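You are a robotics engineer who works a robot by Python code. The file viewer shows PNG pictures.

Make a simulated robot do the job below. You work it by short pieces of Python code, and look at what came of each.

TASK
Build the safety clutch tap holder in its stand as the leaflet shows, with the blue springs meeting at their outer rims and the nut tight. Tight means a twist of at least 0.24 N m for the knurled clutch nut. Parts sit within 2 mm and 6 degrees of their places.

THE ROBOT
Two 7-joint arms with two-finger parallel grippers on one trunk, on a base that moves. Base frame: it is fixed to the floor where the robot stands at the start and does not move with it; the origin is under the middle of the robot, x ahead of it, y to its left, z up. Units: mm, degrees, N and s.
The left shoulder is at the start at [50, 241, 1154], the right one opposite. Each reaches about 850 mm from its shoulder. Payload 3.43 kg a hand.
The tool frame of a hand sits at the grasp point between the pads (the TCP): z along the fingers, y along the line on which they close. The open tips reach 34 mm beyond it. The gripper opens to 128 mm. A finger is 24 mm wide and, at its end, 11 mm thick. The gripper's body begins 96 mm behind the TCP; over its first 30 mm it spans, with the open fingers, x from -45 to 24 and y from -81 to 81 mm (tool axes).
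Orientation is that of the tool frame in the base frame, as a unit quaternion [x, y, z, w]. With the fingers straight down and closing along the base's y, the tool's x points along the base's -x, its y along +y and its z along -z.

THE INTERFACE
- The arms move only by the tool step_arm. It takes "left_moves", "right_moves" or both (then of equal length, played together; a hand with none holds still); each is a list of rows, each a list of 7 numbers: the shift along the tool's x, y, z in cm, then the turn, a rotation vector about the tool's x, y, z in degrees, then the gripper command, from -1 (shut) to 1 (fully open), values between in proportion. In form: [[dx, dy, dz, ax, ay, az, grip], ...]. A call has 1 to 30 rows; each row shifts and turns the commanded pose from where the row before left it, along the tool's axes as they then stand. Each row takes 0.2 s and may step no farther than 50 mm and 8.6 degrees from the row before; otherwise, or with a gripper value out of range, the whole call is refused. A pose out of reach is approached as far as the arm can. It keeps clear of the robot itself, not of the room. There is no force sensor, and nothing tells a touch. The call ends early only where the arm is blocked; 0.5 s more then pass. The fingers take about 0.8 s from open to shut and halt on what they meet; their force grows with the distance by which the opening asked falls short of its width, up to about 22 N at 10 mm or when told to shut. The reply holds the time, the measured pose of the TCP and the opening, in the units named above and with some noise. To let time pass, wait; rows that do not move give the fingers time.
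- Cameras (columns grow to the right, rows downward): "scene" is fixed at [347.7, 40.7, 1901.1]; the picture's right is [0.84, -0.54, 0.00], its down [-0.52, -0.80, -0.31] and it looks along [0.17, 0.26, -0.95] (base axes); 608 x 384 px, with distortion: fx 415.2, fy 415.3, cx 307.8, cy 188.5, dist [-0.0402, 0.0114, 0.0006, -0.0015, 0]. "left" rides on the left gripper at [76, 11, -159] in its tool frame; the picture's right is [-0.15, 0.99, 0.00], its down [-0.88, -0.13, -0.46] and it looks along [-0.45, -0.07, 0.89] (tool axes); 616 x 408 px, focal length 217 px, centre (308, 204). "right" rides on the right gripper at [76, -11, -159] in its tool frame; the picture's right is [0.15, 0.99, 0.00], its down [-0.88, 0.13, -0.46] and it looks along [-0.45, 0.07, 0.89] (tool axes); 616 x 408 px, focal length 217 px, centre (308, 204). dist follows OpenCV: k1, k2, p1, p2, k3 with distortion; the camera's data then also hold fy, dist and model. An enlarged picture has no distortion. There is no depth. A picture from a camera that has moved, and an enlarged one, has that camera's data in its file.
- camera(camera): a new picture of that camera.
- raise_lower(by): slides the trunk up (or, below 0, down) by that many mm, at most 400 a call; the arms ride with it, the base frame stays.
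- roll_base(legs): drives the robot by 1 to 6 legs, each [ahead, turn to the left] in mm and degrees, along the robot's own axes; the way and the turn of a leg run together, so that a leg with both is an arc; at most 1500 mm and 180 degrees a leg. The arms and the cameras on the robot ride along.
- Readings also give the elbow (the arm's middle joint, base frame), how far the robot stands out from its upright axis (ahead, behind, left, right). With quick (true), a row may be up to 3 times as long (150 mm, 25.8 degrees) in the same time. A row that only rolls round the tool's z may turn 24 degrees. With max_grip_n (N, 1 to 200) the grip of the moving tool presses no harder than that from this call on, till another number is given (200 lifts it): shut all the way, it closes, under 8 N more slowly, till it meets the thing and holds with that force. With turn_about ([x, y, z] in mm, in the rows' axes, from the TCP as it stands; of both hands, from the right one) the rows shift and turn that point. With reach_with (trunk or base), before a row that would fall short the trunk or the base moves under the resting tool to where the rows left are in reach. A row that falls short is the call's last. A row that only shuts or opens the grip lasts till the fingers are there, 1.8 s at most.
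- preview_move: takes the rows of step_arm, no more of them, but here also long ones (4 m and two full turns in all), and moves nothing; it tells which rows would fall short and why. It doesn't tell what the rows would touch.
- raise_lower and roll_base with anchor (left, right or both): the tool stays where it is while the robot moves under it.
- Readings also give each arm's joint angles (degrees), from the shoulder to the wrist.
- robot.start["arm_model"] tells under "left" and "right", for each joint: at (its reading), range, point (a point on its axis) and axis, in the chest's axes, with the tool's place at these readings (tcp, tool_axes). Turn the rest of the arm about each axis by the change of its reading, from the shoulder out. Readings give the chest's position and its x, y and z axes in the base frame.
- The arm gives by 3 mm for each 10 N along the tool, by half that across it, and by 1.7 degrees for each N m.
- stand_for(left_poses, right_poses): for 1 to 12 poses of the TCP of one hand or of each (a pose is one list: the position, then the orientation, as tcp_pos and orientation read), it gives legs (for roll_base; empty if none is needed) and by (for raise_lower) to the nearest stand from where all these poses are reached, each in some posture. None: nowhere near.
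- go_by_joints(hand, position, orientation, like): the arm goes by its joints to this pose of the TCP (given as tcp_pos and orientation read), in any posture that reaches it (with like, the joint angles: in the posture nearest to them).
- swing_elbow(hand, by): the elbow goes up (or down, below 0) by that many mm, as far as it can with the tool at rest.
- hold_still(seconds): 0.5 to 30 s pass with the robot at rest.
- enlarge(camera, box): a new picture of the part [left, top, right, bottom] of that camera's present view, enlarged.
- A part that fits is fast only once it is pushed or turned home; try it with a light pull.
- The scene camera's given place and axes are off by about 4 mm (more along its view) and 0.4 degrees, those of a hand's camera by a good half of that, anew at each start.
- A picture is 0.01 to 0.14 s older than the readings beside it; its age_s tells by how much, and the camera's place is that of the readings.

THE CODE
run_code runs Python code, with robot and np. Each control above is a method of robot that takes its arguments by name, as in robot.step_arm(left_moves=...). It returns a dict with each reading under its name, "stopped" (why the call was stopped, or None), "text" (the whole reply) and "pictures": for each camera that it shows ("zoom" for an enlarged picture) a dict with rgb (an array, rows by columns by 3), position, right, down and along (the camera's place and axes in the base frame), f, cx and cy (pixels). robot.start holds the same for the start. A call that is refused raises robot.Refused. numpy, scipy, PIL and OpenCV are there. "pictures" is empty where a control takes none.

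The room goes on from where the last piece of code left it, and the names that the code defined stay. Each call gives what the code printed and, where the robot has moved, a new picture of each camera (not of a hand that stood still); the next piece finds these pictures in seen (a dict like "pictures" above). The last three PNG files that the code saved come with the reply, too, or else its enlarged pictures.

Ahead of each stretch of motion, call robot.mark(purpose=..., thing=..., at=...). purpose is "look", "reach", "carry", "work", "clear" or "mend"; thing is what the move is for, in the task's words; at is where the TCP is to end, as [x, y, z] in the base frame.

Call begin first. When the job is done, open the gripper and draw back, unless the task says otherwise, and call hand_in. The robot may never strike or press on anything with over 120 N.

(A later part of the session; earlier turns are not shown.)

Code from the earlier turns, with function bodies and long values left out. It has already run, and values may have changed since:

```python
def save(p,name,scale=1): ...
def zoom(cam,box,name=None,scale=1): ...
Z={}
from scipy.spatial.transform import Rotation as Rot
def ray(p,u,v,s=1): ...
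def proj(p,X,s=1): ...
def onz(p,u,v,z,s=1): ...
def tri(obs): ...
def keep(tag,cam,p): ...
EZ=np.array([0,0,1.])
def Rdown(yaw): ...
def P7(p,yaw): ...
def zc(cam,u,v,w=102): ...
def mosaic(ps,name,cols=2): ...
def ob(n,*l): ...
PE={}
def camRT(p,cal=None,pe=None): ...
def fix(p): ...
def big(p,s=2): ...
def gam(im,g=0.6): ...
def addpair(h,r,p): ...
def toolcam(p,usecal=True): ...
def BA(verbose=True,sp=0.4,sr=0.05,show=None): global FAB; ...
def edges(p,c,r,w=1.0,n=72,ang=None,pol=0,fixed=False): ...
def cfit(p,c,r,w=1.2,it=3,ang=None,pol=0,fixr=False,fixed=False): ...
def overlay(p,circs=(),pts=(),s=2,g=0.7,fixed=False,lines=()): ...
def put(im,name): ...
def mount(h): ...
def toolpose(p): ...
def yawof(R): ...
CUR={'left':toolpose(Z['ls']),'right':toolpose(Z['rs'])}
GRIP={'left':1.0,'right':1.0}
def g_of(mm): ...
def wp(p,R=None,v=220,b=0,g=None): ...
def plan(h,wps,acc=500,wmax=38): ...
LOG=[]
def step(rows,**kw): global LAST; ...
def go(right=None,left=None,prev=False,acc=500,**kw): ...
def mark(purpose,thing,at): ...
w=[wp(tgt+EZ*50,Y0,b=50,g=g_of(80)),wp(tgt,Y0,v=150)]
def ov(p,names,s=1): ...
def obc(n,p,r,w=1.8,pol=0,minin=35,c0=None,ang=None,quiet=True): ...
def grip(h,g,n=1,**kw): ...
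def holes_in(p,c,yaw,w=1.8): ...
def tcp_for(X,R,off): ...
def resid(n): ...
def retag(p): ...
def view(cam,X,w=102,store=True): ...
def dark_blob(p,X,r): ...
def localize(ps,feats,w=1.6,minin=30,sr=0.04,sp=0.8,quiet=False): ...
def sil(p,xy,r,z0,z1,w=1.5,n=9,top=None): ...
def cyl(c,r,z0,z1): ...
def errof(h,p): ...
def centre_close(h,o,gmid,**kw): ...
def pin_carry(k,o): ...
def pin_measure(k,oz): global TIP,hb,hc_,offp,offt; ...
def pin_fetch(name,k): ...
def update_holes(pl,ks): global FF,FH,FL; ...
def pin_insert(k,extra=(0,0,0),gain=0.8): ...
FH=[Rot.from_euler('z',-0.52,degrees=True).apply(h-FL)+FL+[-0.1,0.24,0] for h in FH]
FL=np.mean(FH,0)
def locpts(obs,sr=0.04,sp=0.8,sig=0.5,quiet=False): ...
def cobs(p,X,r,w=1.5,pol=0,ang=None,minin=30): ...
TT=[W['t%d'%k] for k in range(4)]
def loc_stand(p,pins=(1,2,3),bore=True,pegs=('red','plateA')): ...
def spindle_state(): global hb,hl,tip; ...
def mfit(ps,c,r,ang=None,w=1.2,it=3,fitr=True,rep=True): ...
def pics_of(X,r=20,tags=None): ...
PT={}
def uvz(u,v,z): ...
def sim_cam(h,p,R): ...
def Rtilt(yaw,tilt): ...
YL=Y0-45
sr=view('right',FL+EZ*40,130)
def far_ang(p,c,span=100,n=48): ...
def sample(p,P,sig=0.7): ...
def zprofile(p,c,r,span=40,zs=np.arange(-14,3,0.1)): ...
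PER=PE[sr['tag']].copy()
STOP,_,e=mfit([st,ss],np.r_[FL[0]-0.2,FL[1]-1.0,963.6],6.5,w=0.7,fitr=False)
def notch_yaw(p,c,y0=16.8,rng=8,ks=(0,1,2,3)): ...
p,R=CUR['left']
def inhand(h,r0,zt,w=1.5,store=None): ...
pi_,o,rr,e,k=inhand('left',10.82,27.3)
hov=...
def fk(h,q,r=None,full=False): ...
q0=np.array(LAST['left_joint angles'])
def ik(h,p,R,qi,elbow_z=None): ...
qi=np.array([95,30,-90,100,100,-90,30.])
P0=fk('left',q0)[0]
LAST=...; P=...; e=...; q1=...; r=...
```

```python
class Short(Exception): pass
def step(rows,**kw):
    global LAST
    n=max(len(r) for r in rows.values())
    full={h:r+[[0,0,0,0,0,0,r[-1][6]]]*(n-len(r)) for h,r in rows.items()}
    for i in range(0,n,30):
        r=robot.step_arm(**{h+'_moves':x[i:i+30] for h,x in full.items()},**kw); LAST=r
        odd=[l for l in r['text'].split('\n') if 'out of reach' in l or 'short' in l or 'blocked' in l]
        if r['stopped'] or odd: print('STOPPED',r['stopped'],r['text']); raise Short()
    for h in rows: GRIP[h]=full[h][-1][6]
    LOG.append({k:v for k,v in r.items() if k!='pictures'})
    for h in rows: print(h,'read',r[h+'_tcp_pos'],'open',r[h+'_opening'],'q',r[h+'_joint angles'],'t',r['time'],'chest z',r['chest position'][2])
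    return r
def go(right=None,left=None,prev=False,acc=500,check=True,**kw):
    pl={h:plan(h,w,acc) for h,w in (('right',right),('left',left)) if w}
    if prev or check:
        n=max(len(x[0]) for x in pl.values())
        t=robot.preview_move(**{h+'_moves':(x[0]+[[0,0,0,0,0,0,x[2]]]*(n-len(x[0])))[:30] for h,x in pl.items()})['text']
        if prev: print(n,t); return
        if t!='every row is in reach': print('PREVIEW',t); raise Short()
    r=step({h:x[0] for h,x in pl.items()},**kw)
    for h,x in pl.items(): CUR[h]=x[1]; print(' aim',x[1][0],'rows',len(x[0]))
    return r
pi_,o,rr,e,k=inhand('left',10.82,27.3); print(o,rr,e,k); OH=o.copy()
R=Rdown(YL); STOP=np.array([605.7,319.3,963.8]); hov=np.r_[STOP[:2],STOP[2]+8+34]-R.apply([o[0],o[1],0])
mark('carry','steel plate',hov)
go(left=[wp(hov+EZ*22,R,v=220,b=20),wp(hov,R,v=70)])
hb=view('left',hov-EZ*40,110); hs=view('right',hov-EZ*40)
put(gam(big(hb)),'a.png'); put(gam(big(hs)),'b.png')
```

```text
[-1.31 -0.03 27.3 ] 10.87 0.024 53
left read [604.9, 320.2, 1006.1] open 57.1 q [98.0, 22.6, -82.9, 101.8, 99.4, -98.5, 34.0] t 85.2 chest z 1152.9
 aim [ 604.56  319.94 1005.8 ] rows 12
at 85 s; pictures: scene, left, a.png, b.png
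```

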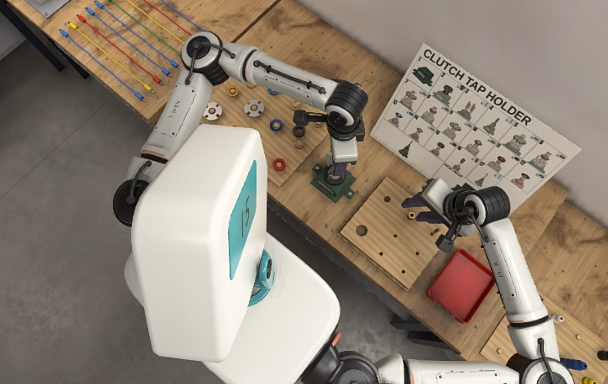

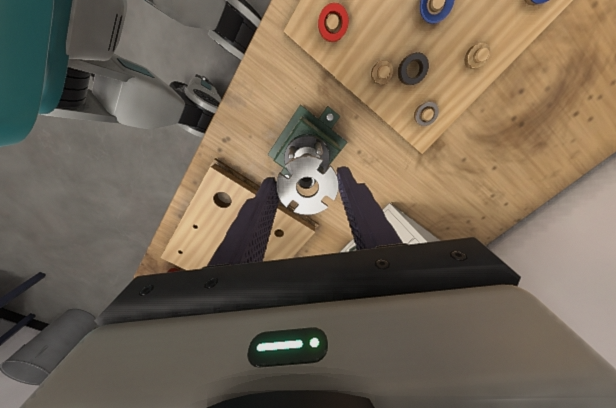

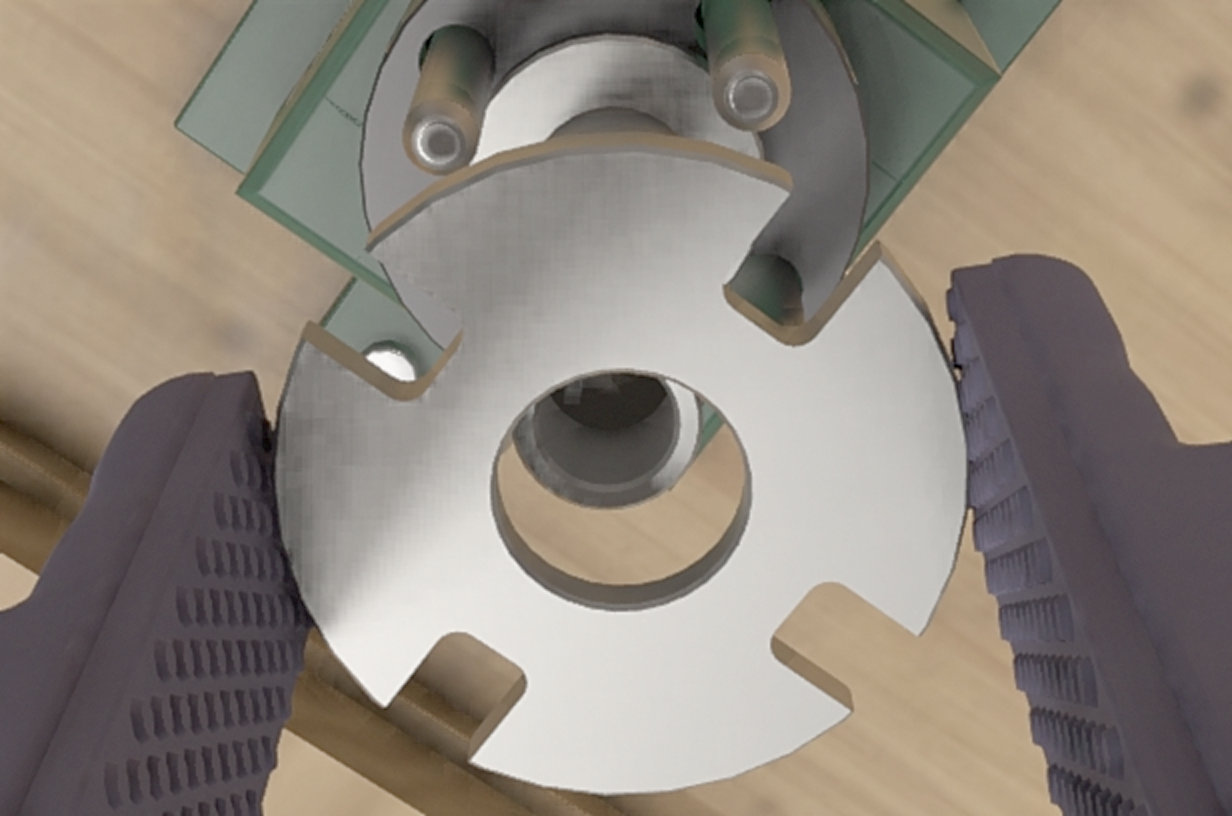

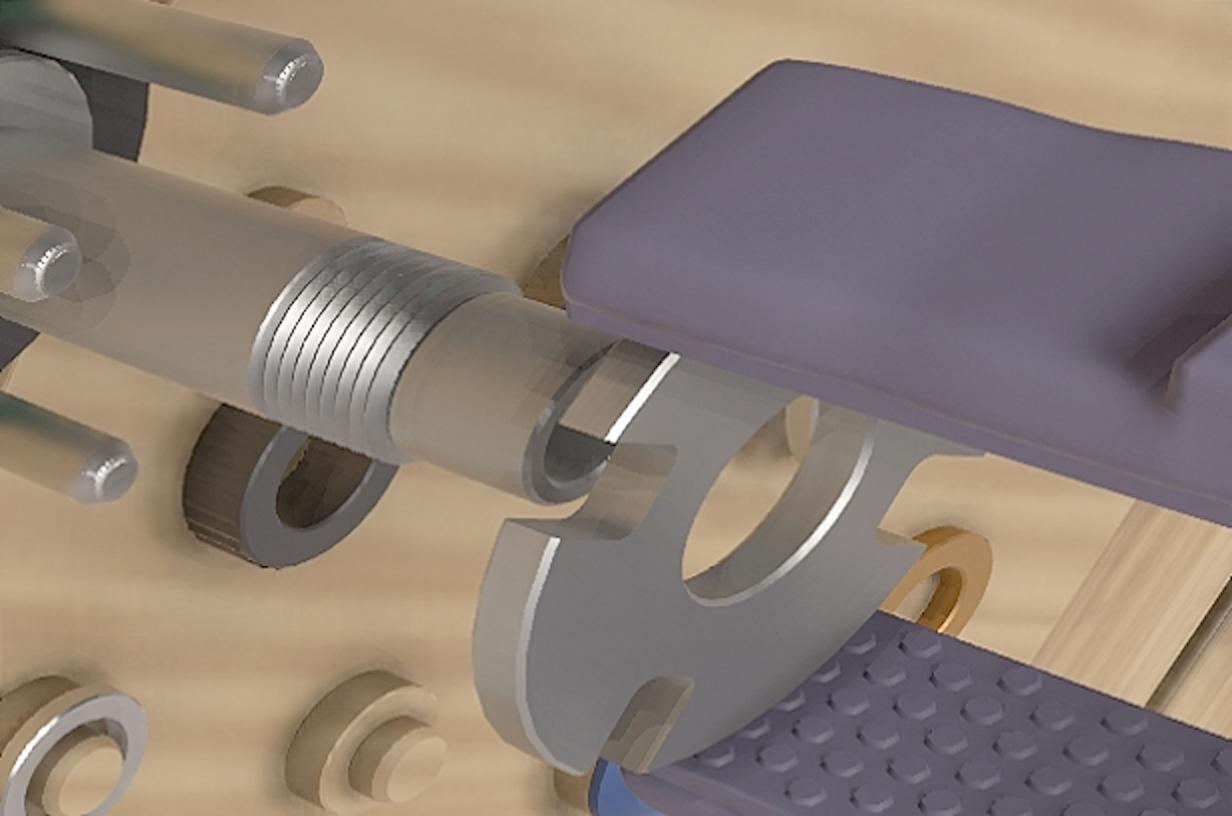

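```python
def ring_state(r0,zt,notch=False,quiet=False):
    """held ring against the spindle, from the left camera (and the side view)"""
    global hb,hs
    hb=view('left',CUR['left'][0]-EZ*(zt+6),110); hs=view('right',CUR['left'][0]-EZ*(zt+6)); PE[hs['tag']]=PER.copy()
    o_=[]
    for k in (1,2):
        p=view('left',TT[k]); o_+=cobs(p,TT[k],2.7,w=2.2)
    p=view('left',FL); o_+=cobs(p,FL,29.75,w=2.2,ang=far_ang(p,FL,70)+180,minin=22)
    for X,rr in LM:
        p=view('left',X); o_+=cobs(p,X,rr,w=2.2,minin=35)
    if o_: locpts(o_,sp=1.0,sr=0.05,sig=0.8,quiet=quiet)
    tp,tR=toolpose(hb); c,rr,e,k=cfit(hb,tp+tR.apply(np.r_[OH[:2],zt]),r0,w=1.2); o=tR.inv().apply(c-tp)
    print('err',tp-CUR['left'][0],'tilt',tR.apply([0,0,100])[:2],'ring in tool',o,rr,k)
    s=cfit(hb,STOP,8.5,w=1.5,ang=far_ang(hb,STOP,70)); print('spindle top seen',s[0]-STOP,s[1:],' ring-spindle',c-STOP)
    if notch: print('notch yaw',notch_yaw(hb,c),'pins',np.degrees(np.arctan2(*(FH[0]-FH[2])[1::-1])))
    return c,tp
# fixed landmarks: two holes of the right board, seen from the waiting right camera and the scene
LM=[]
for X,rr in [(np.array([584.4,162.3,845]),19.5),(np.array([689.4,193.8,845]),9.0)]:
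    pa_=view('right',X); PE[pa_['tag']]=PER.copy(); pb_=view('scene',X,96)
    ps=[pa_,pb_]+([Z['hb_']] if rr>10 else []); m=mfit(ps,X,rr,w=1.5); print(m); LM.append((m[0],m[1]))
c,tp=ring_state(10.85,27.3,True)
print('side',cfit(hs,c,10.85,w=1,ang=far_ang(hs,c,120))[0]-c, zprofile(hs,c,28.5,15),)
put(overlay(hs,[(c,28.3),(c-EZ*6,28.3),(c,10.8),(STOP,8.5)]),'a.png')
```

```text
(array([585.1 , 162.65, 844.38]), 19.27, [0.24, 0.26, 0.21])
(array([690.07, 194.02, 846.5 ]), 8.88, [0.22, 0.03])
loc l_541.9_366.8_1164.2 2 [ 0.   -0.    0.02 -0.69  1.42  0.5 ] res px [0.6 0.7]
err [0.16 1.4  0.55] tilt [-0.15  0.1 ] ring in tool [-1.32 -0.01 27.3 ] 10.85 69
spindle top seen [-1.13  0.53  0.  ] (8.34, 0.033, 43)  ring-spindle [ 0.13  1.44 15.25]
notch yaw (16.49999999999997, 4.5) pins 16.249686877188257
side [ 0.04 -0.15  0.  ] [(-2.4, 8.8), (1.7, 41.4), (2.5, 42.6)]
at 85 s; pictures: a.png
```

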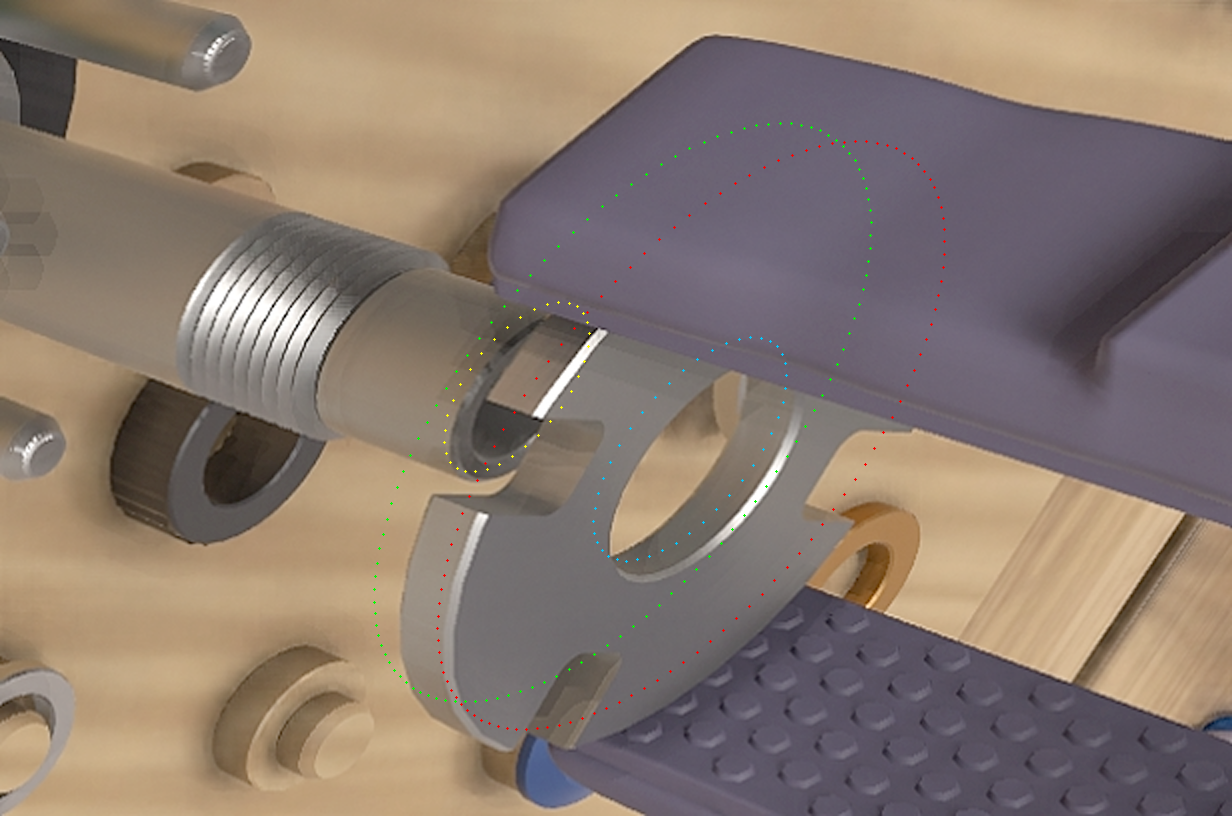

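```python
print(hs['position'])
p,R=CUR['left']; q=p+np.array([-1.1,-0.9,0]); ez=0.9   # the hand stands this much above its aim
zt=lambda zb,tb=31.5: np.r_[q[:2],zb+tb-ez]
mark('carry','steel plate',zt(889))
go(left=[wp(zt(967),R,v=20,b=2),wp(zt(953),R,v=30),wp(zt(944),R,v=18),wp(zt(923.5),R,v=35)])
hb=view('left',FL+EZ*38,110); hs=view('right',FL+EZ*38); PE[hs['tag']]=PER.copy(); print(hs['position'])
put(gam(big(hb)),'a.png'); put(gam(big(hs)),'b.png')
```

```text
[ 643.5   31.6 1116.8]
left read [603.5, 318.3, 955.2] open 57.1 q [92.9, 22.9, -86.2, 104.1, 93.7, -94.3, 35.1] t 87.6 chest z 1152.9
 aim [603.46 319.04 954.1 ] rows 11
[ 642.2   32.2 1115.8]
at 88 s; pictures: scene, left, a.png, b.png
```

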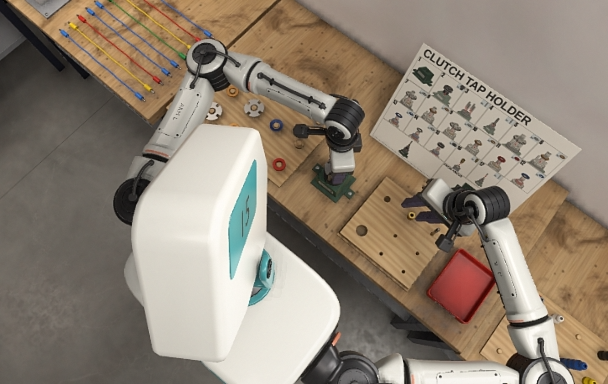

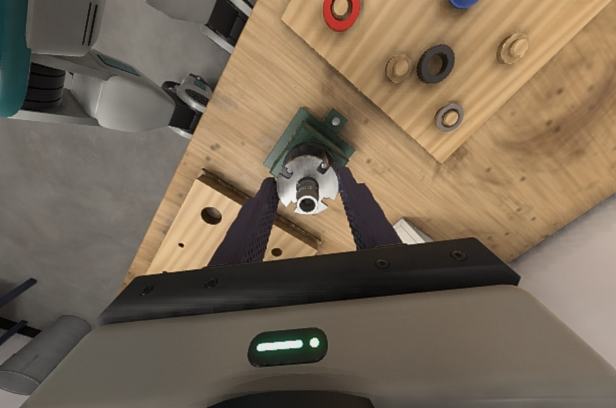

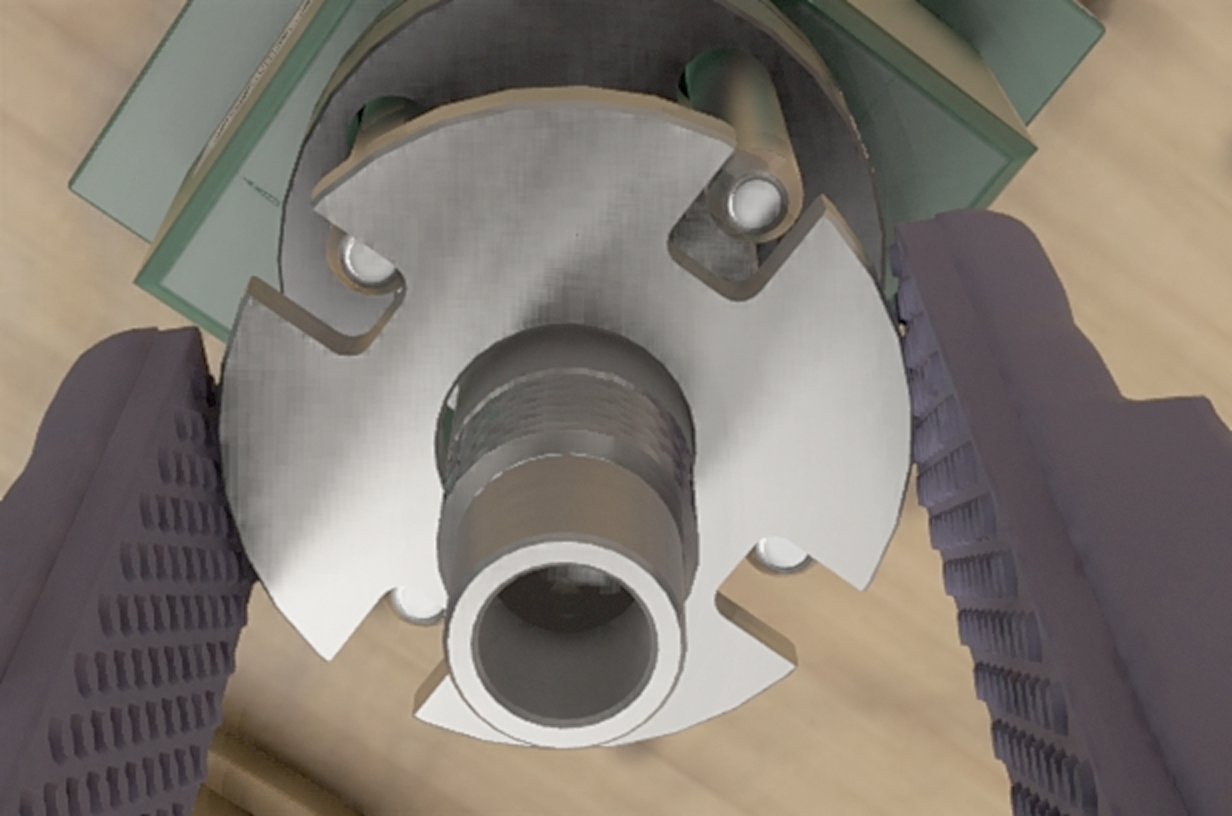

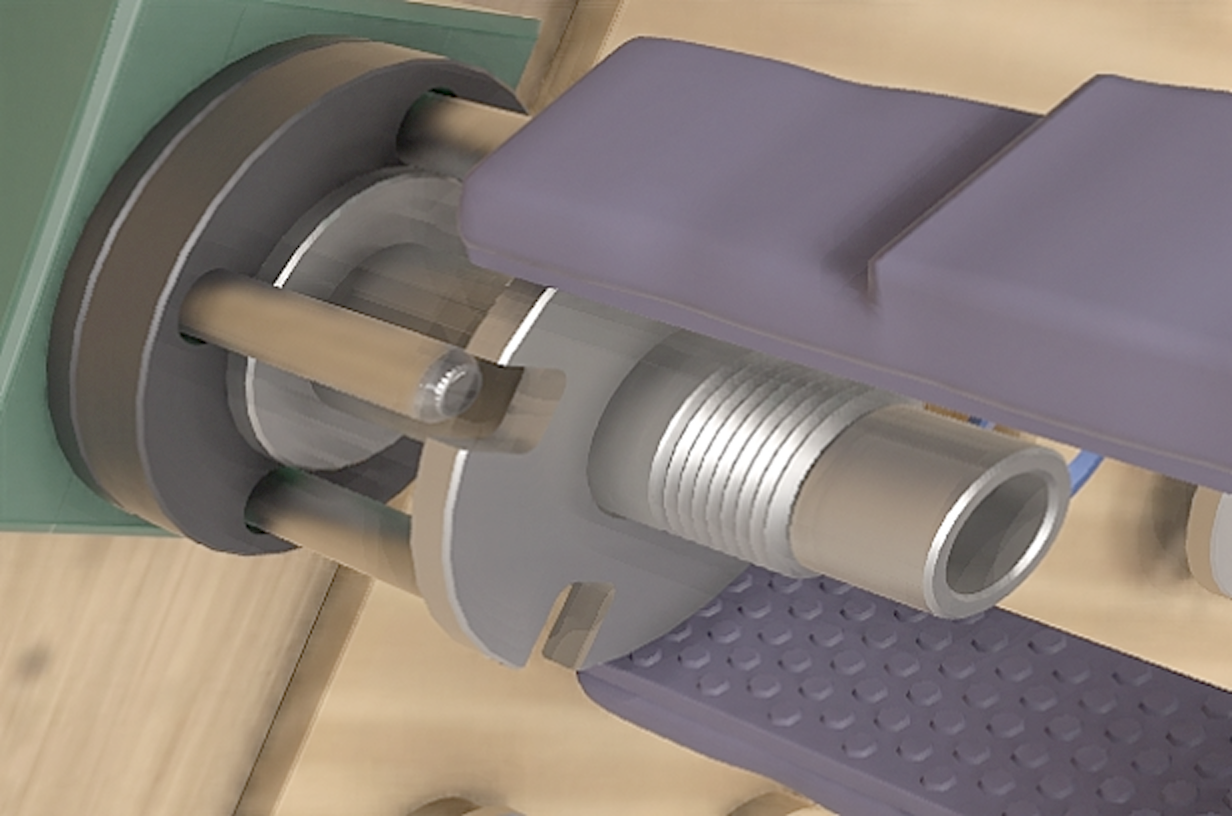

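```python
RREF=camRT(sr,None,PER)
def side(X,w=102):
    p=view('right',X,w); R0,t0=camRT(p,None,np.zeros(6))
    PE[p['tag']]=np.r_[Rot.from_matrix(RREF[0]@R0.T).as_rotvec(degrees=True),RREF[1]-t0]; return p
hs=side(FL+EZ*38); print('flange in side view',cfit(hs,FL,29.75,w=1.5,ang=far_ang(hs,FL,60)+180,fixr=True)[0]-FL)
tp,tR=toolpose(hb); c=cfit(hb,tp+tR.apply([-1,0,26.6]),28.35,w=1.2,ang=far_ang(hb,tp,110))[0]; ny=notch_yaw(hb,c)[0]; print(c-FL,ny)
for k,(u,v) in {0:(783,546),1:(755,202),2:(370,256),3:(420,595)}.items():
    X=onz(fix(hb),u,v,919.6,2); a_=np.radians(ny+90*k); e_=np.array([np.cos(a_),np.sin(a_),0]); print(k,'radial',(X-c)@e_,'tangential',(X-c)@np.cross(EZ,e_))
```

```text
flange in side view [ 0.37 -0.58  0.  ]
[-1.66 -4.5  43.58] 16.299999999999976
0 radial 23.239123301794134 tangential 0.948110059768709
1 radial 23.926700558014964 tangential -1.7174376347360123
2 radial 21.12502208268145 tangential -1.1638981743841195
3 radial 22.12565769542127 tangential 0.28685795073188747
at 88 s; pictures: 382_zoom.png
```

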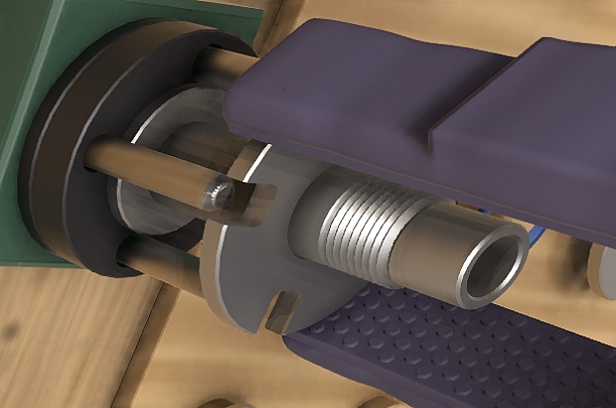

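```python
print(tp,CUR['left'][0],hb['position'])
c2=cfit(hb,c,28.35,w=1.0); c3=cfit(hb,c,10.85,w=1.0,ang=far_ang(hb,c,80)+180); print(c2,c3,tR.inv().apply(c-tp))
f=cfit(hb,FL+[-1,-3,0],29.75,w=2.5,ang=far_ang(hb,FL,70)+180,fixr=True); print('flange',f[0]-FL,f[1:])
s=cfit(hb,STOP+[-1.5,-3,0],6.5,w=2.5); print('top',s[0]-STOP,s[1:])
put(overlay(hb,[(c,28.35),(c,10.85),(f[0],29.75),(s[0],6.5)]),'a.png')
```

```text
[602.85 316.12 955.24] [603.46 319.04 954.1 ] [ 539.3  362.9 1113.6]
(array([603.74, 315.73, 928.64]), 28.43, 0.04, 53) (array([603.73, 315.78, 928.64]), 10.79, 0.016, 48) [-1.02  0.03 26.6 ]
flange [-1.09 -3.01  0.  ] (29.75, 0.049, 13)
top [-1.76 -3.7   0.  ] (6.52, 0.015, 72)
at 88 s; pictures: a.png
```

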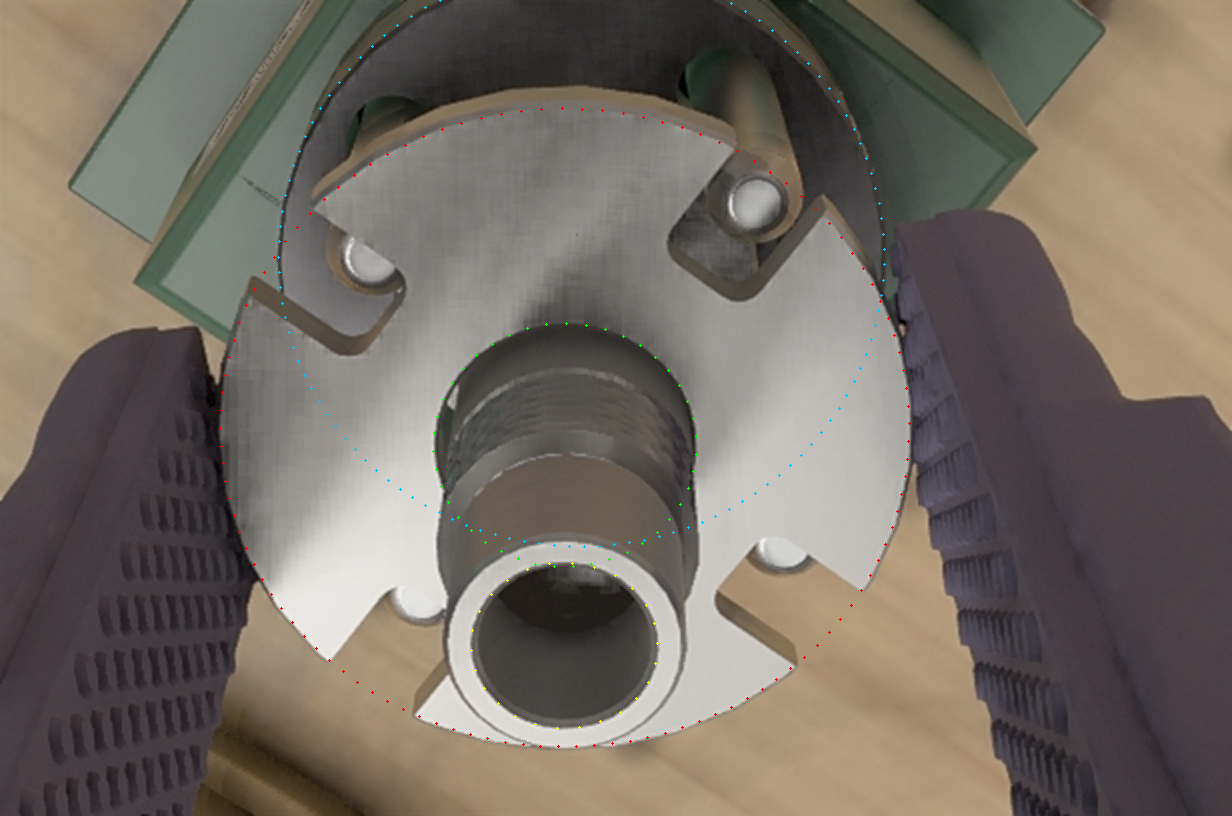

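```python
p,R=CUR['left']; q=p+np.array([0.5,1.2,0])
t=q-EZ*(923.6-889+1.0)
mark('carry','steel plate',t)
go(left=[wp(q-EZ*2,R,v=8,b=0.5),wp(q-EZ*10,R,v=12),wp(t+EZ*5,R,v=30),wp(t,R,v=12)])
hb=view('left',FL+EZ*15,110); hs=side(FL+EZ*20)
def stack_z(hs,r,z0,span=25,off=0):
    """height of the near edges of a disc of radius r on the spindle's axis, in the side view"""
    A=np.radians(far_ang(hs,FL,span,25)+180+off); e=np.stack([np.cos(A),np.sin(A),0*A],-1); zs=np.arange(z0-9,z0+6,0.1)
    v=sample(hs,np.r_[FL[:2],0]+r*e[None]+zs[:,None,None]*EZ); g=np.linalg.norm(np.gradient(v,axis=0),axis=-1).mean(1)
    from scipy.signal import find_peaks
    k,_=find_peaks(g,prominence=g.max()*0.12); return [(round(float(zs[i]),1),round(float(g[i]),1)) for i in k]
mosaic([gam(hb['rgb']),overlay(hs,[(FL,29.75),(FL+EZ*9,28.3)],s=1)],'a.png')
```

```text
left read [603.9, 320.8, 919.8] open 57.1 q [89.4, 23.3, -88.5, 104.5, 89.7, -91.6, 34.8] t 90.1 chest z 1153.0
 aim [603.96 320.24 918.5 ] rows 11
at 90 s; pictures: scene, left, a.png
```

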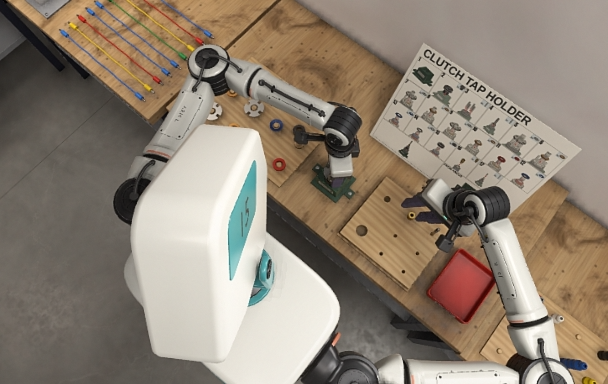

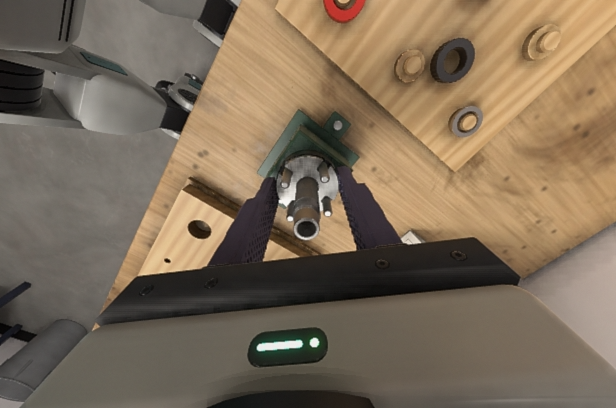

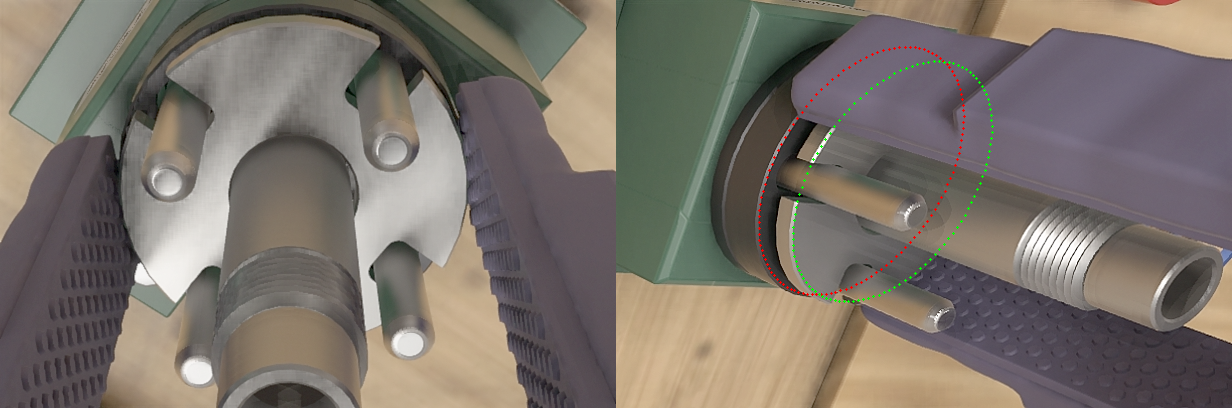

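```python
LB={n:(PT[n][0].copy(),PT[n][1]) for n in ['orA','orB','orP','plateB','plateC','sprA','sprB']}
for n in ['orA','orB','orP']: LB[n]=(LB[n][0],17.65)
for n in ['plateB','plateC']: LB[n]=(LB[n][0],28.5)
def visible(cam,X,m=25):
    p=retag(dict(robot.camera(camera=cam)['pictures'][cam],cam=cam,tag='s0')); u,v=proj(fix(p),X); return m<u<616-m and m<v<250
def loc_board(first,skip=(),quiet=False):
    """locate the left camera from the discs on the left board; 'first' gives the rough shift"""
    p0=view('left',LB[first][0]); c,rr,e,k=cfit(p0,LB[first][0]+[-0.3,-1.5,0],LB[first][1],w=3.0,it=4,ang=far_ang(p0,LB[first][0],120),fixr=True)
    PE[p0['tag']]=PE.get(p0['tag'],np.zeros(6))+np.r_[0,0,0,LB[first][0]-c]; o_=[]
    for n,(X,r) in LB.items():
        if n in skip or not visible('left',X): continue
        p=p0 if n==first else view('left',X)
        c,rr,e,k=cfit(p,X,r,w=1.2,ang=far_ang(p,X,120),fixr=True)
        if k>=24 and e<0.15: o_.append((p,X,*proj(fix(p),c)))
    locpts(o_,sp=2,sr=0.06,sig=0.8,quiet=quiet); return p0
def release_to(what,open_mm,name,what2,tipz,open2,yaw=None,back=1.0,hover=10):
    p0,R=CUR['left']; yaw=YL if yaw is None else yaw
    mark('clear',what,np.r_[p0[:2],1012])
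    step({'left':[[0,0,-back/10,0,0,0,GRIP['left']],[0,0,0,0,0,0,g_of(open_mm)]]} if back else {'left':[[0,0,0,0,0,0,g_of(open_mm)]]}); CUR['left']=(p0+EZ*back,R)
    t=np.r_[LB[name][0][:2],tipz+34+hover]; d=t-p0; d[2]=0; d/=np.linalg.norm(d)
    mark('reach',what2,t)
    go(left=[wp(np.r_[p0[:2],1022],R,v=150,b=14),wp(np.r_[p0[:2],1022]+d*60,R,v=230,b=45),wp(t+EZ*55,yaw,v=230,b=45,g=g_of(open2)),wp(t,yaw,v=110)])
    p=loc_board(name); tp,tR=toolpose(p); print('err',tp-CUR['left'][0],'tilt',tR.apply([0,0,100])[:2])
    s=side(FL+EZ*30); mosaic([overlay(p,[LB[name]],s=1),gam(s['rgb'])],'a.png'); return p
pg=release_to('steel plate',68,'orA','orange disc',828.5,50,back=0)
print(zprofile(pg,LB['orA'][0],17.9),cfit(pg,LB['orA'][0],10.9,w=0.7))
```

```text
left read [605.4, 320.4, 919.7] open 68.0 q [89.2, 23.4, -88.5, 104.4, 89.7, -91.3, 34.7] t 90.9 chest z 1152.8
left read [452.9, 601.3, 871.4] open 50.1 q [77.1, 81.8, -85.6, 121.8, 84.3, -83.9, -6.3] t 94.3 chest z 1155.4
 aim [454.01 601.79 872.5 ] rows 15
loc l_388.9_648.3_1028.7 1 [ 0.    0.    0.   -1.34  1.83 -0.34] res px [0.]
err [-3.52  0.22 -2.34] tilt [-0.4  -0.53]
[(-9.3, 0.1), (-8.5, 0.1), (-5.9, 0.1), (-4.1, 0.1), (-2.8, 0.1), (-1.1, 0.1), (0.1, 0.1), (1.3, 0.1)] (array([453.23, 601.63, 831.84]), 10.78, 0.189, 30)
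at 94 s; pictures: scene, left, a.png
```

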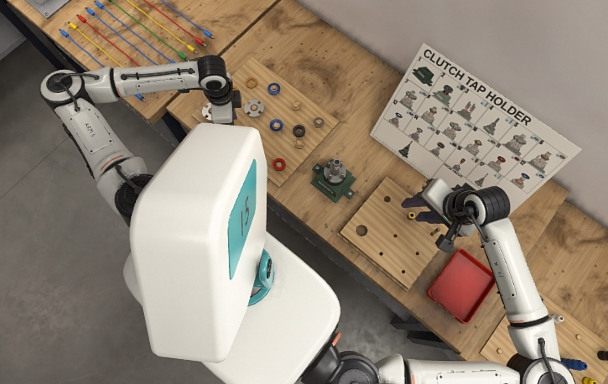

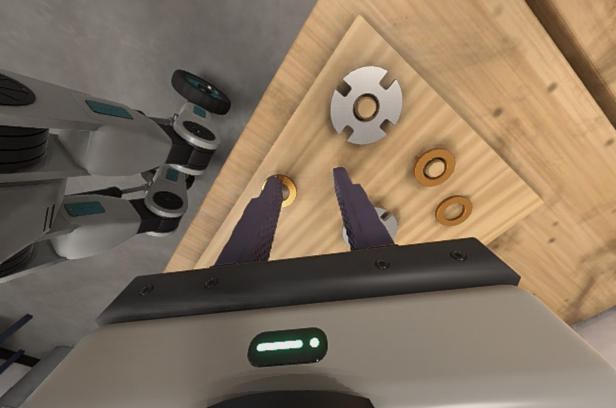

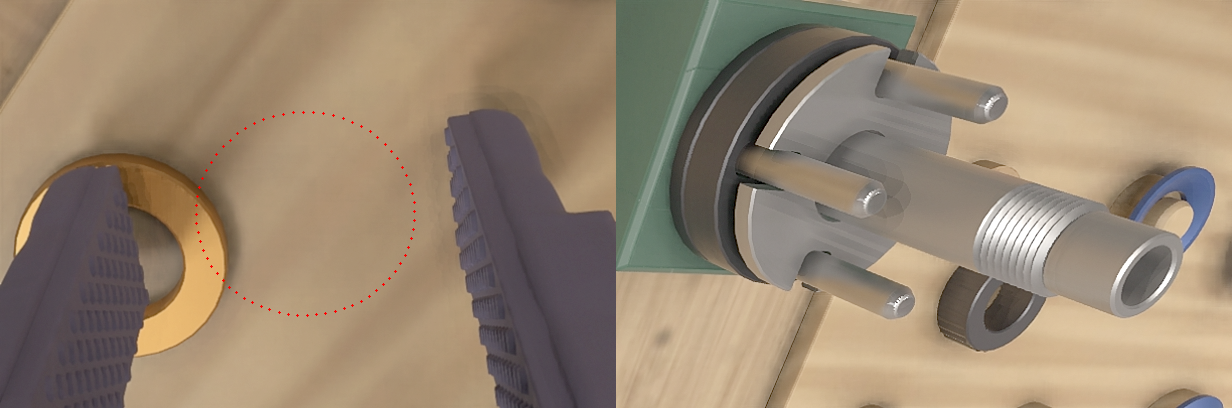

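```python
del PE[pg['tag']]
p=loc_board('orP',skip=('orA','plateB')); tp,tR=toolpose(p); print('tcp',tp,'err',tp-CUR['left'][0],'tilt',tR.apply([0,0,100])[:2])
c0=onz(fix(pg),121,258,831.8); pd_=view('left',c0)
c=cfit(pd_,c0,17.65,w=2,it=4); print(c,c[0]-LB['orA'][0]); print(cfit(pd_,c[0],10.9,w=1))
pr=side(c[0],102); print('side',cfit(pr,c[0],17.65,w=1.5,ang=far_ang(pr,c[0],110)))
mosaic([overlay(pd_,[(c[0],17.65),(c[0],10.9)],s=1),overlay(pr,[(c[0],17.65)],s=1)],'a.png')
put(gam(big(view('left',LB['plateC'][0],250))),'b.png')
```

```text
loc l_388.9_648.3_1028.7 2 [ 0.01 -0.01  0.01  2.33  2.6   0.48] res px [0.3 0.2]
tcp [454.19 602.79 870.99] err [ 0.19  1.   -1.51] tilt [-0.38 -0.52]
(array([446.19, 572.9 , 831.8 ]), 17.24, 0.043, 39) [ -7.82 -28.88  -0.04]
(array([446.47, 573.02, 831.8 ]), 10.55, 0.087, 40)
side (array([444.94, 574.19, 831.8 ]), 17.81, 0.115, 24)
at 94 s; pictures: a.png, b.png
```

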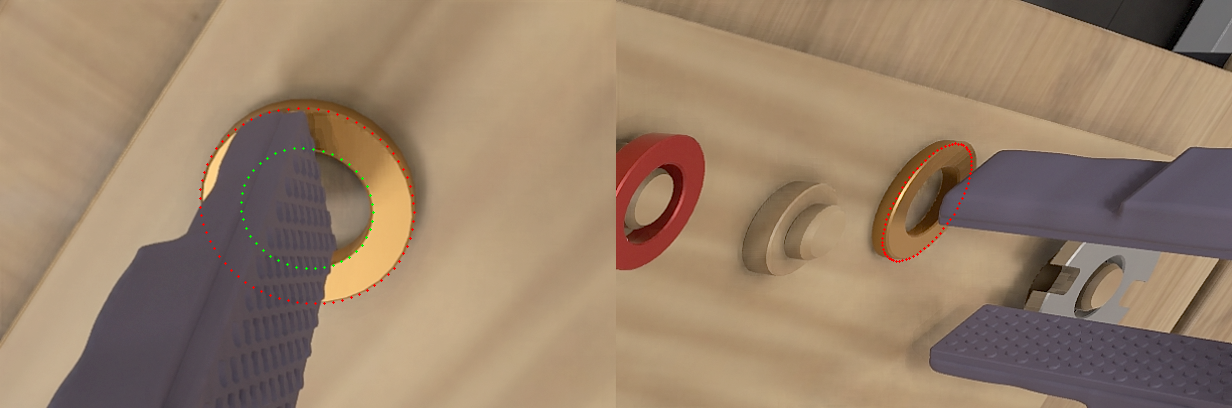

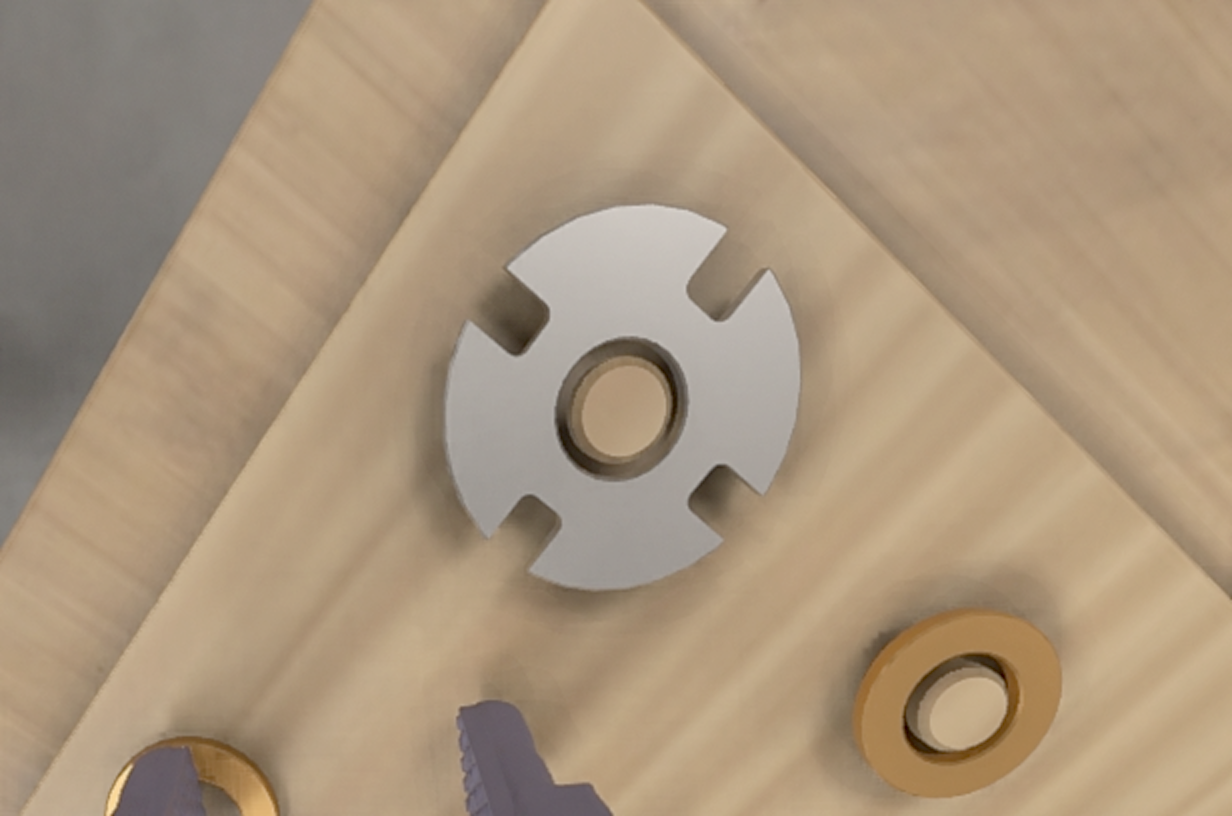

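```python
LB['orA']=(np.array([446.3,572.95,831.9]),17.65)
p0,R=CUR['left']; err=tp-p0; t=np.r_[LB['orA'][0][:2],863]-err
mark('reach','orange disc',t)
go(left=[wp(np.r_[t[:2],p0[2]+1.5],R,v=60,b=3),wp(t,R,v=30)])
pg=loc_board('orA'); tp,tR=toolpose(pg); print('tcp',tp,'err',tp-CUR['left'][0],'tilt',tR.apply([0,0,100])[:2])
c=cfit(pg,LB['orA'][0],17.3,w=0.8); ch=cfit(pg,LB['orA'][0],10.8,w=0.7); print(c,ch,tR.inv().apply(c[0]-tp))
pr=side(c[0],102)
tips=[tp+tR.apply([sx*11.57,sy*25.6,34]) for sx in (1,-1) for sy in (1,-1)]
mosaic([overlay(pg,[(c[0],c[1])],s=1),overlay(pr,[(c[0],17.65),(c[0]-EZ*5,17.65)],pts=tips,s=1)],'a.png')
```

```text
left read [446.5, 571.3, 864.0] open 50.1 q [75.5, 80.6, -86.0, 126.9, 82.0, -83.3, 0.3] t 95.8 chest z 1155.4
 aim [446.11 571.95 864.51] rows 5
loc l_382.8_618.2_1023.3 2 [-0.02  0.01  0.08  1.64  1.17 -1.95] res px [0.8 0.7]
tcp [447.86 572.44 862.98] err [ 1.74  0.49 -1.53] tilt [-0.25  0.03]
(array([446.49, 572.88, 831.9 ]), 17.19, 0.026, 59) (array([446.5 , 572.89, 831.9 ]), 10.8, 0.012, 72) [ 1.34 -0.22 31.09]
at 96 s; pictures: scene, left, a.png
```

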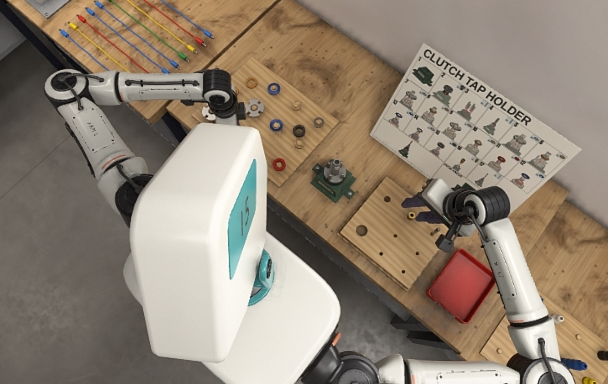

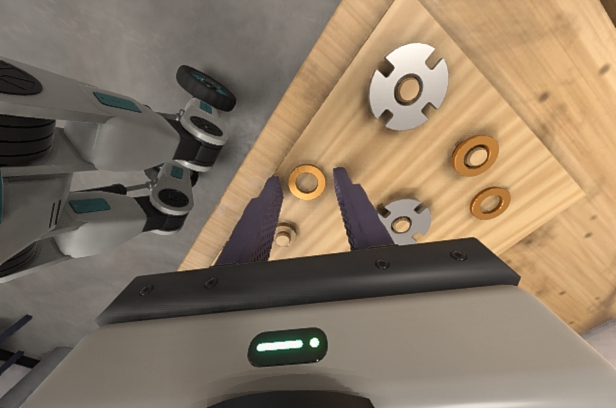

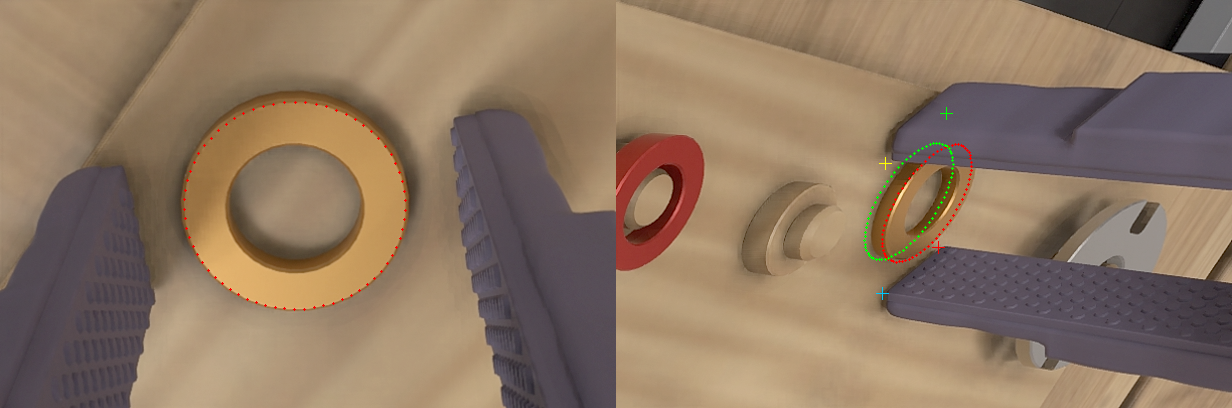

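```python
def close_at(h,o,gmid,**kw):
    p,R=CUR[h]; r=step({h:[[o[0]/10,o[1]/10,o[2]/10,0,0,0,g_of(gmid)],[0,0,0,0,0,0,g_of(gmid)],[0,0,0,0,0,0,-1.0]]},**kw); CUR[h]=(p+R.apply(o),R); return r
LBIAS=np.array([0.0,0.3,0.6])   # where the left hand lands at the stand, against its aim
def carry_ring(what,r0,ztool,thick,wmin,wmax,r,clear=6):
    global OH
    pi_,o,rr,e,k=inhand('left',r0,ztool); print('in hand',o,rr,e,k); OH=o.copy()
    if not (wmin<r['left_opening']<wmax) or k<35: print('check the grip'); put(gam(big(pi_)),'a.png'); return
    p0,R0=CUR['left']; R=Rdown(YL); hov=np.r_[STOP[:2],STOP[2]+clear+ztool+thick]-R.apply([o[0],o[1],0])-LBIAS
    mark('carry',what,hov)
    go(left=[wp(p0+EZ*12,R0,v=50),wp(np.r_[p0[:2],1025],R0,v=200,b=80),wp(hov+EZ*18,R,v=220,b=17),wp(hov,R,v=70)])
    return over_spindle(r0,ztool)
def over_spindle(r0,ztool):
    """offset of the held ring from the spindle's top, seen by both hands"""
    global hb,hs,OH
    hb=view('left',CUR['left'][0]-EZ*(ztool+6),102); hs=side(np.r_[STOP[:2],STOP[2]+2])
    tp,tR=toolpose(hb); c,rr,e,k=cfit(hb,tp+tR.apply(np.r_[OH[:2],ztool]),r0,w=1.2); OH=tR.inv().apply(c-tp)
    s0=np.r_[tp[:2]-CUR['left'][0][:2]-LBIAS[:2]+STOP[:2],STOP[2]]
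    s=cfit(hb,s0,8.4,w=2.0,it=4,ang=far_ang(hb,s0,75),fixr=True); s2=cfit(hb,s[0],6.5,w=0.6,ang=far_ang(hb,s0,75),fixr=True)
    d=c-s[0]; print('ring in tool',OH,rr,k,'| ring-spindle',d,'fit',s[2:],'inner',s2[0]-s[0],s2[2:], '| tilt',tR.apply([0,0,100])[:2])
    ss=cfit(hs,STOP,8.4,w=1.5,ang=np.r_[far_ang(hs,STOP,50)+90,far_ang(hs,STOP,40)-90],fixr=True)
    cc=ss[0]+d
    mosaic([overlay(hb,[(c,rr),(s[0],8.4)],s=1),overlay(hs,[(cc,r0),(ss[0],8.4)],s=1)],'a.png')
    return d
mark('reach','orange disc',CUR['left'][0])
r=close_at('left',np.array([1.0,-0.2,1.4]),44)
d=carry_ring('orange disc',10.85,30.5,4.2,32,37,r)
```

```text
left read [445.4, 572.1, 861.7] open 34.4 q [75.3, 80.8, -86.0, 126.8, 82.0, -83.1, 0.1] t 97.1 chest z 1155.4
in hand [ 0.2   0.02 30.5 ] 10.82 0.013 72
left read [606.4, 319.0, 1004.4] open 34.4 q [97.1, 22.5, -82.4, 101.7, 98.7, -98.7, 34.0] t 100.3 chest z 1153.3
 aim [ 605.87  318.88 1003.9 ] rows 14
ring in tool [-0.09  0.11 30.5 ] 10.63 52 | ring-spindle [ 0.95  0.83 11.73] fit (0.033, 44) inner [0.28 0.   0.  ] (0.017, 47) | tilt [-0.21 -0.14]
at 100 s; pictures: scene, left, a.png
```

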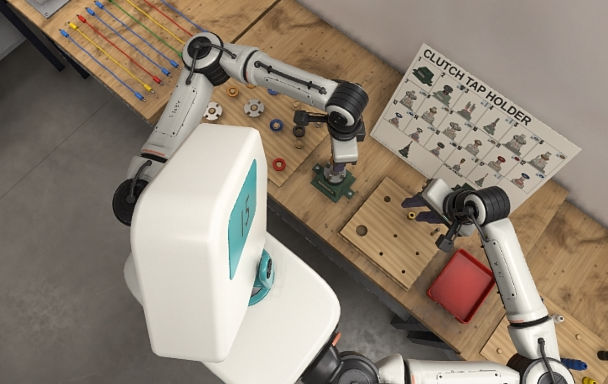

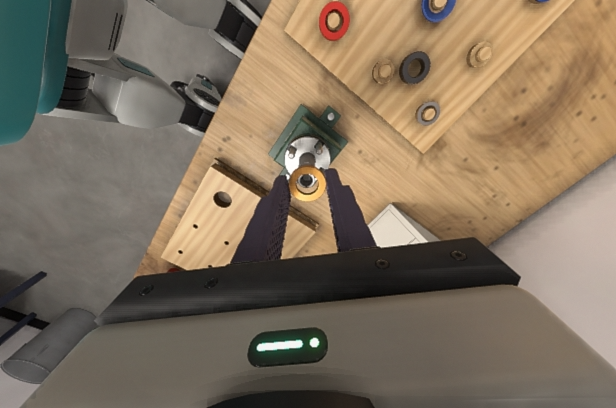

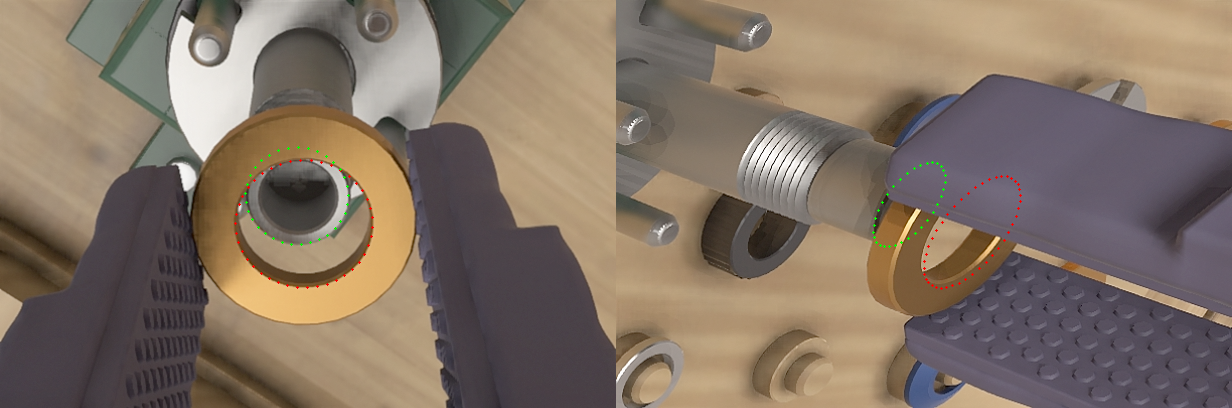

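```python
def slide_on(what,d,ztool,thick,zb,lean=(0,0),ez=0.9,vend=20):
    p,R=CUR['left']; q=p-np.r_[d[:2],0]*0.85
    zt=lambda z,k=0: np.r_[q[:2]+k*np.array(lean),z+ztool+thick-ez]
    mark('carry',what,zt(zb,1))
    w=[wp(zt(966),R,v=15,b=1.5),wp(zt(953),R,v=30),wp(zt(max(944,zb+2),0.3),R,v=18)]
    if zb+7<944: w.append(wp(zt(zb+6,1),R,v=35))
    go(left=w+[wp(zt(zb,1),R,v=vend)])
slide_on('orange disc',d,30.5,4.2,919.3,lean=(0.1,0.5))
s1=side(FL+EZ*25); l1=view('left',FL+EZ*25)
mark('clear','orange disc',CUR['left'][0]); grip('left',g_of(46))
s2=side(FL+EZ*25); l2=view('left',FL+EZ*25)
mosaic([gam(l1['rgb']),gam(s1['rgb']),gam(l2['rgb']),overlay(s2,[(FL+EZ*9,28.3),(FL+EZ*13.2,17.3)],s=1)],'a.png')
```

```text
left read [606.1, 318.3, 952.3] open 34.4 q [92.5, 23.0, -86.7, 103.7, 93.5, -93.6, 34.6] t 102.8 chest z 1155.0
 aim [605.16 318.68 953.1 ] rows 11
left read [606.0, 318.3, 952.4] open 46.3 q [92.5, 23.0, -86.7, 103.8, 93.5, -93.6, 34.6] t 103.6 chest z 1155.0
at 104 s; pictures: scene, left, a.png
```

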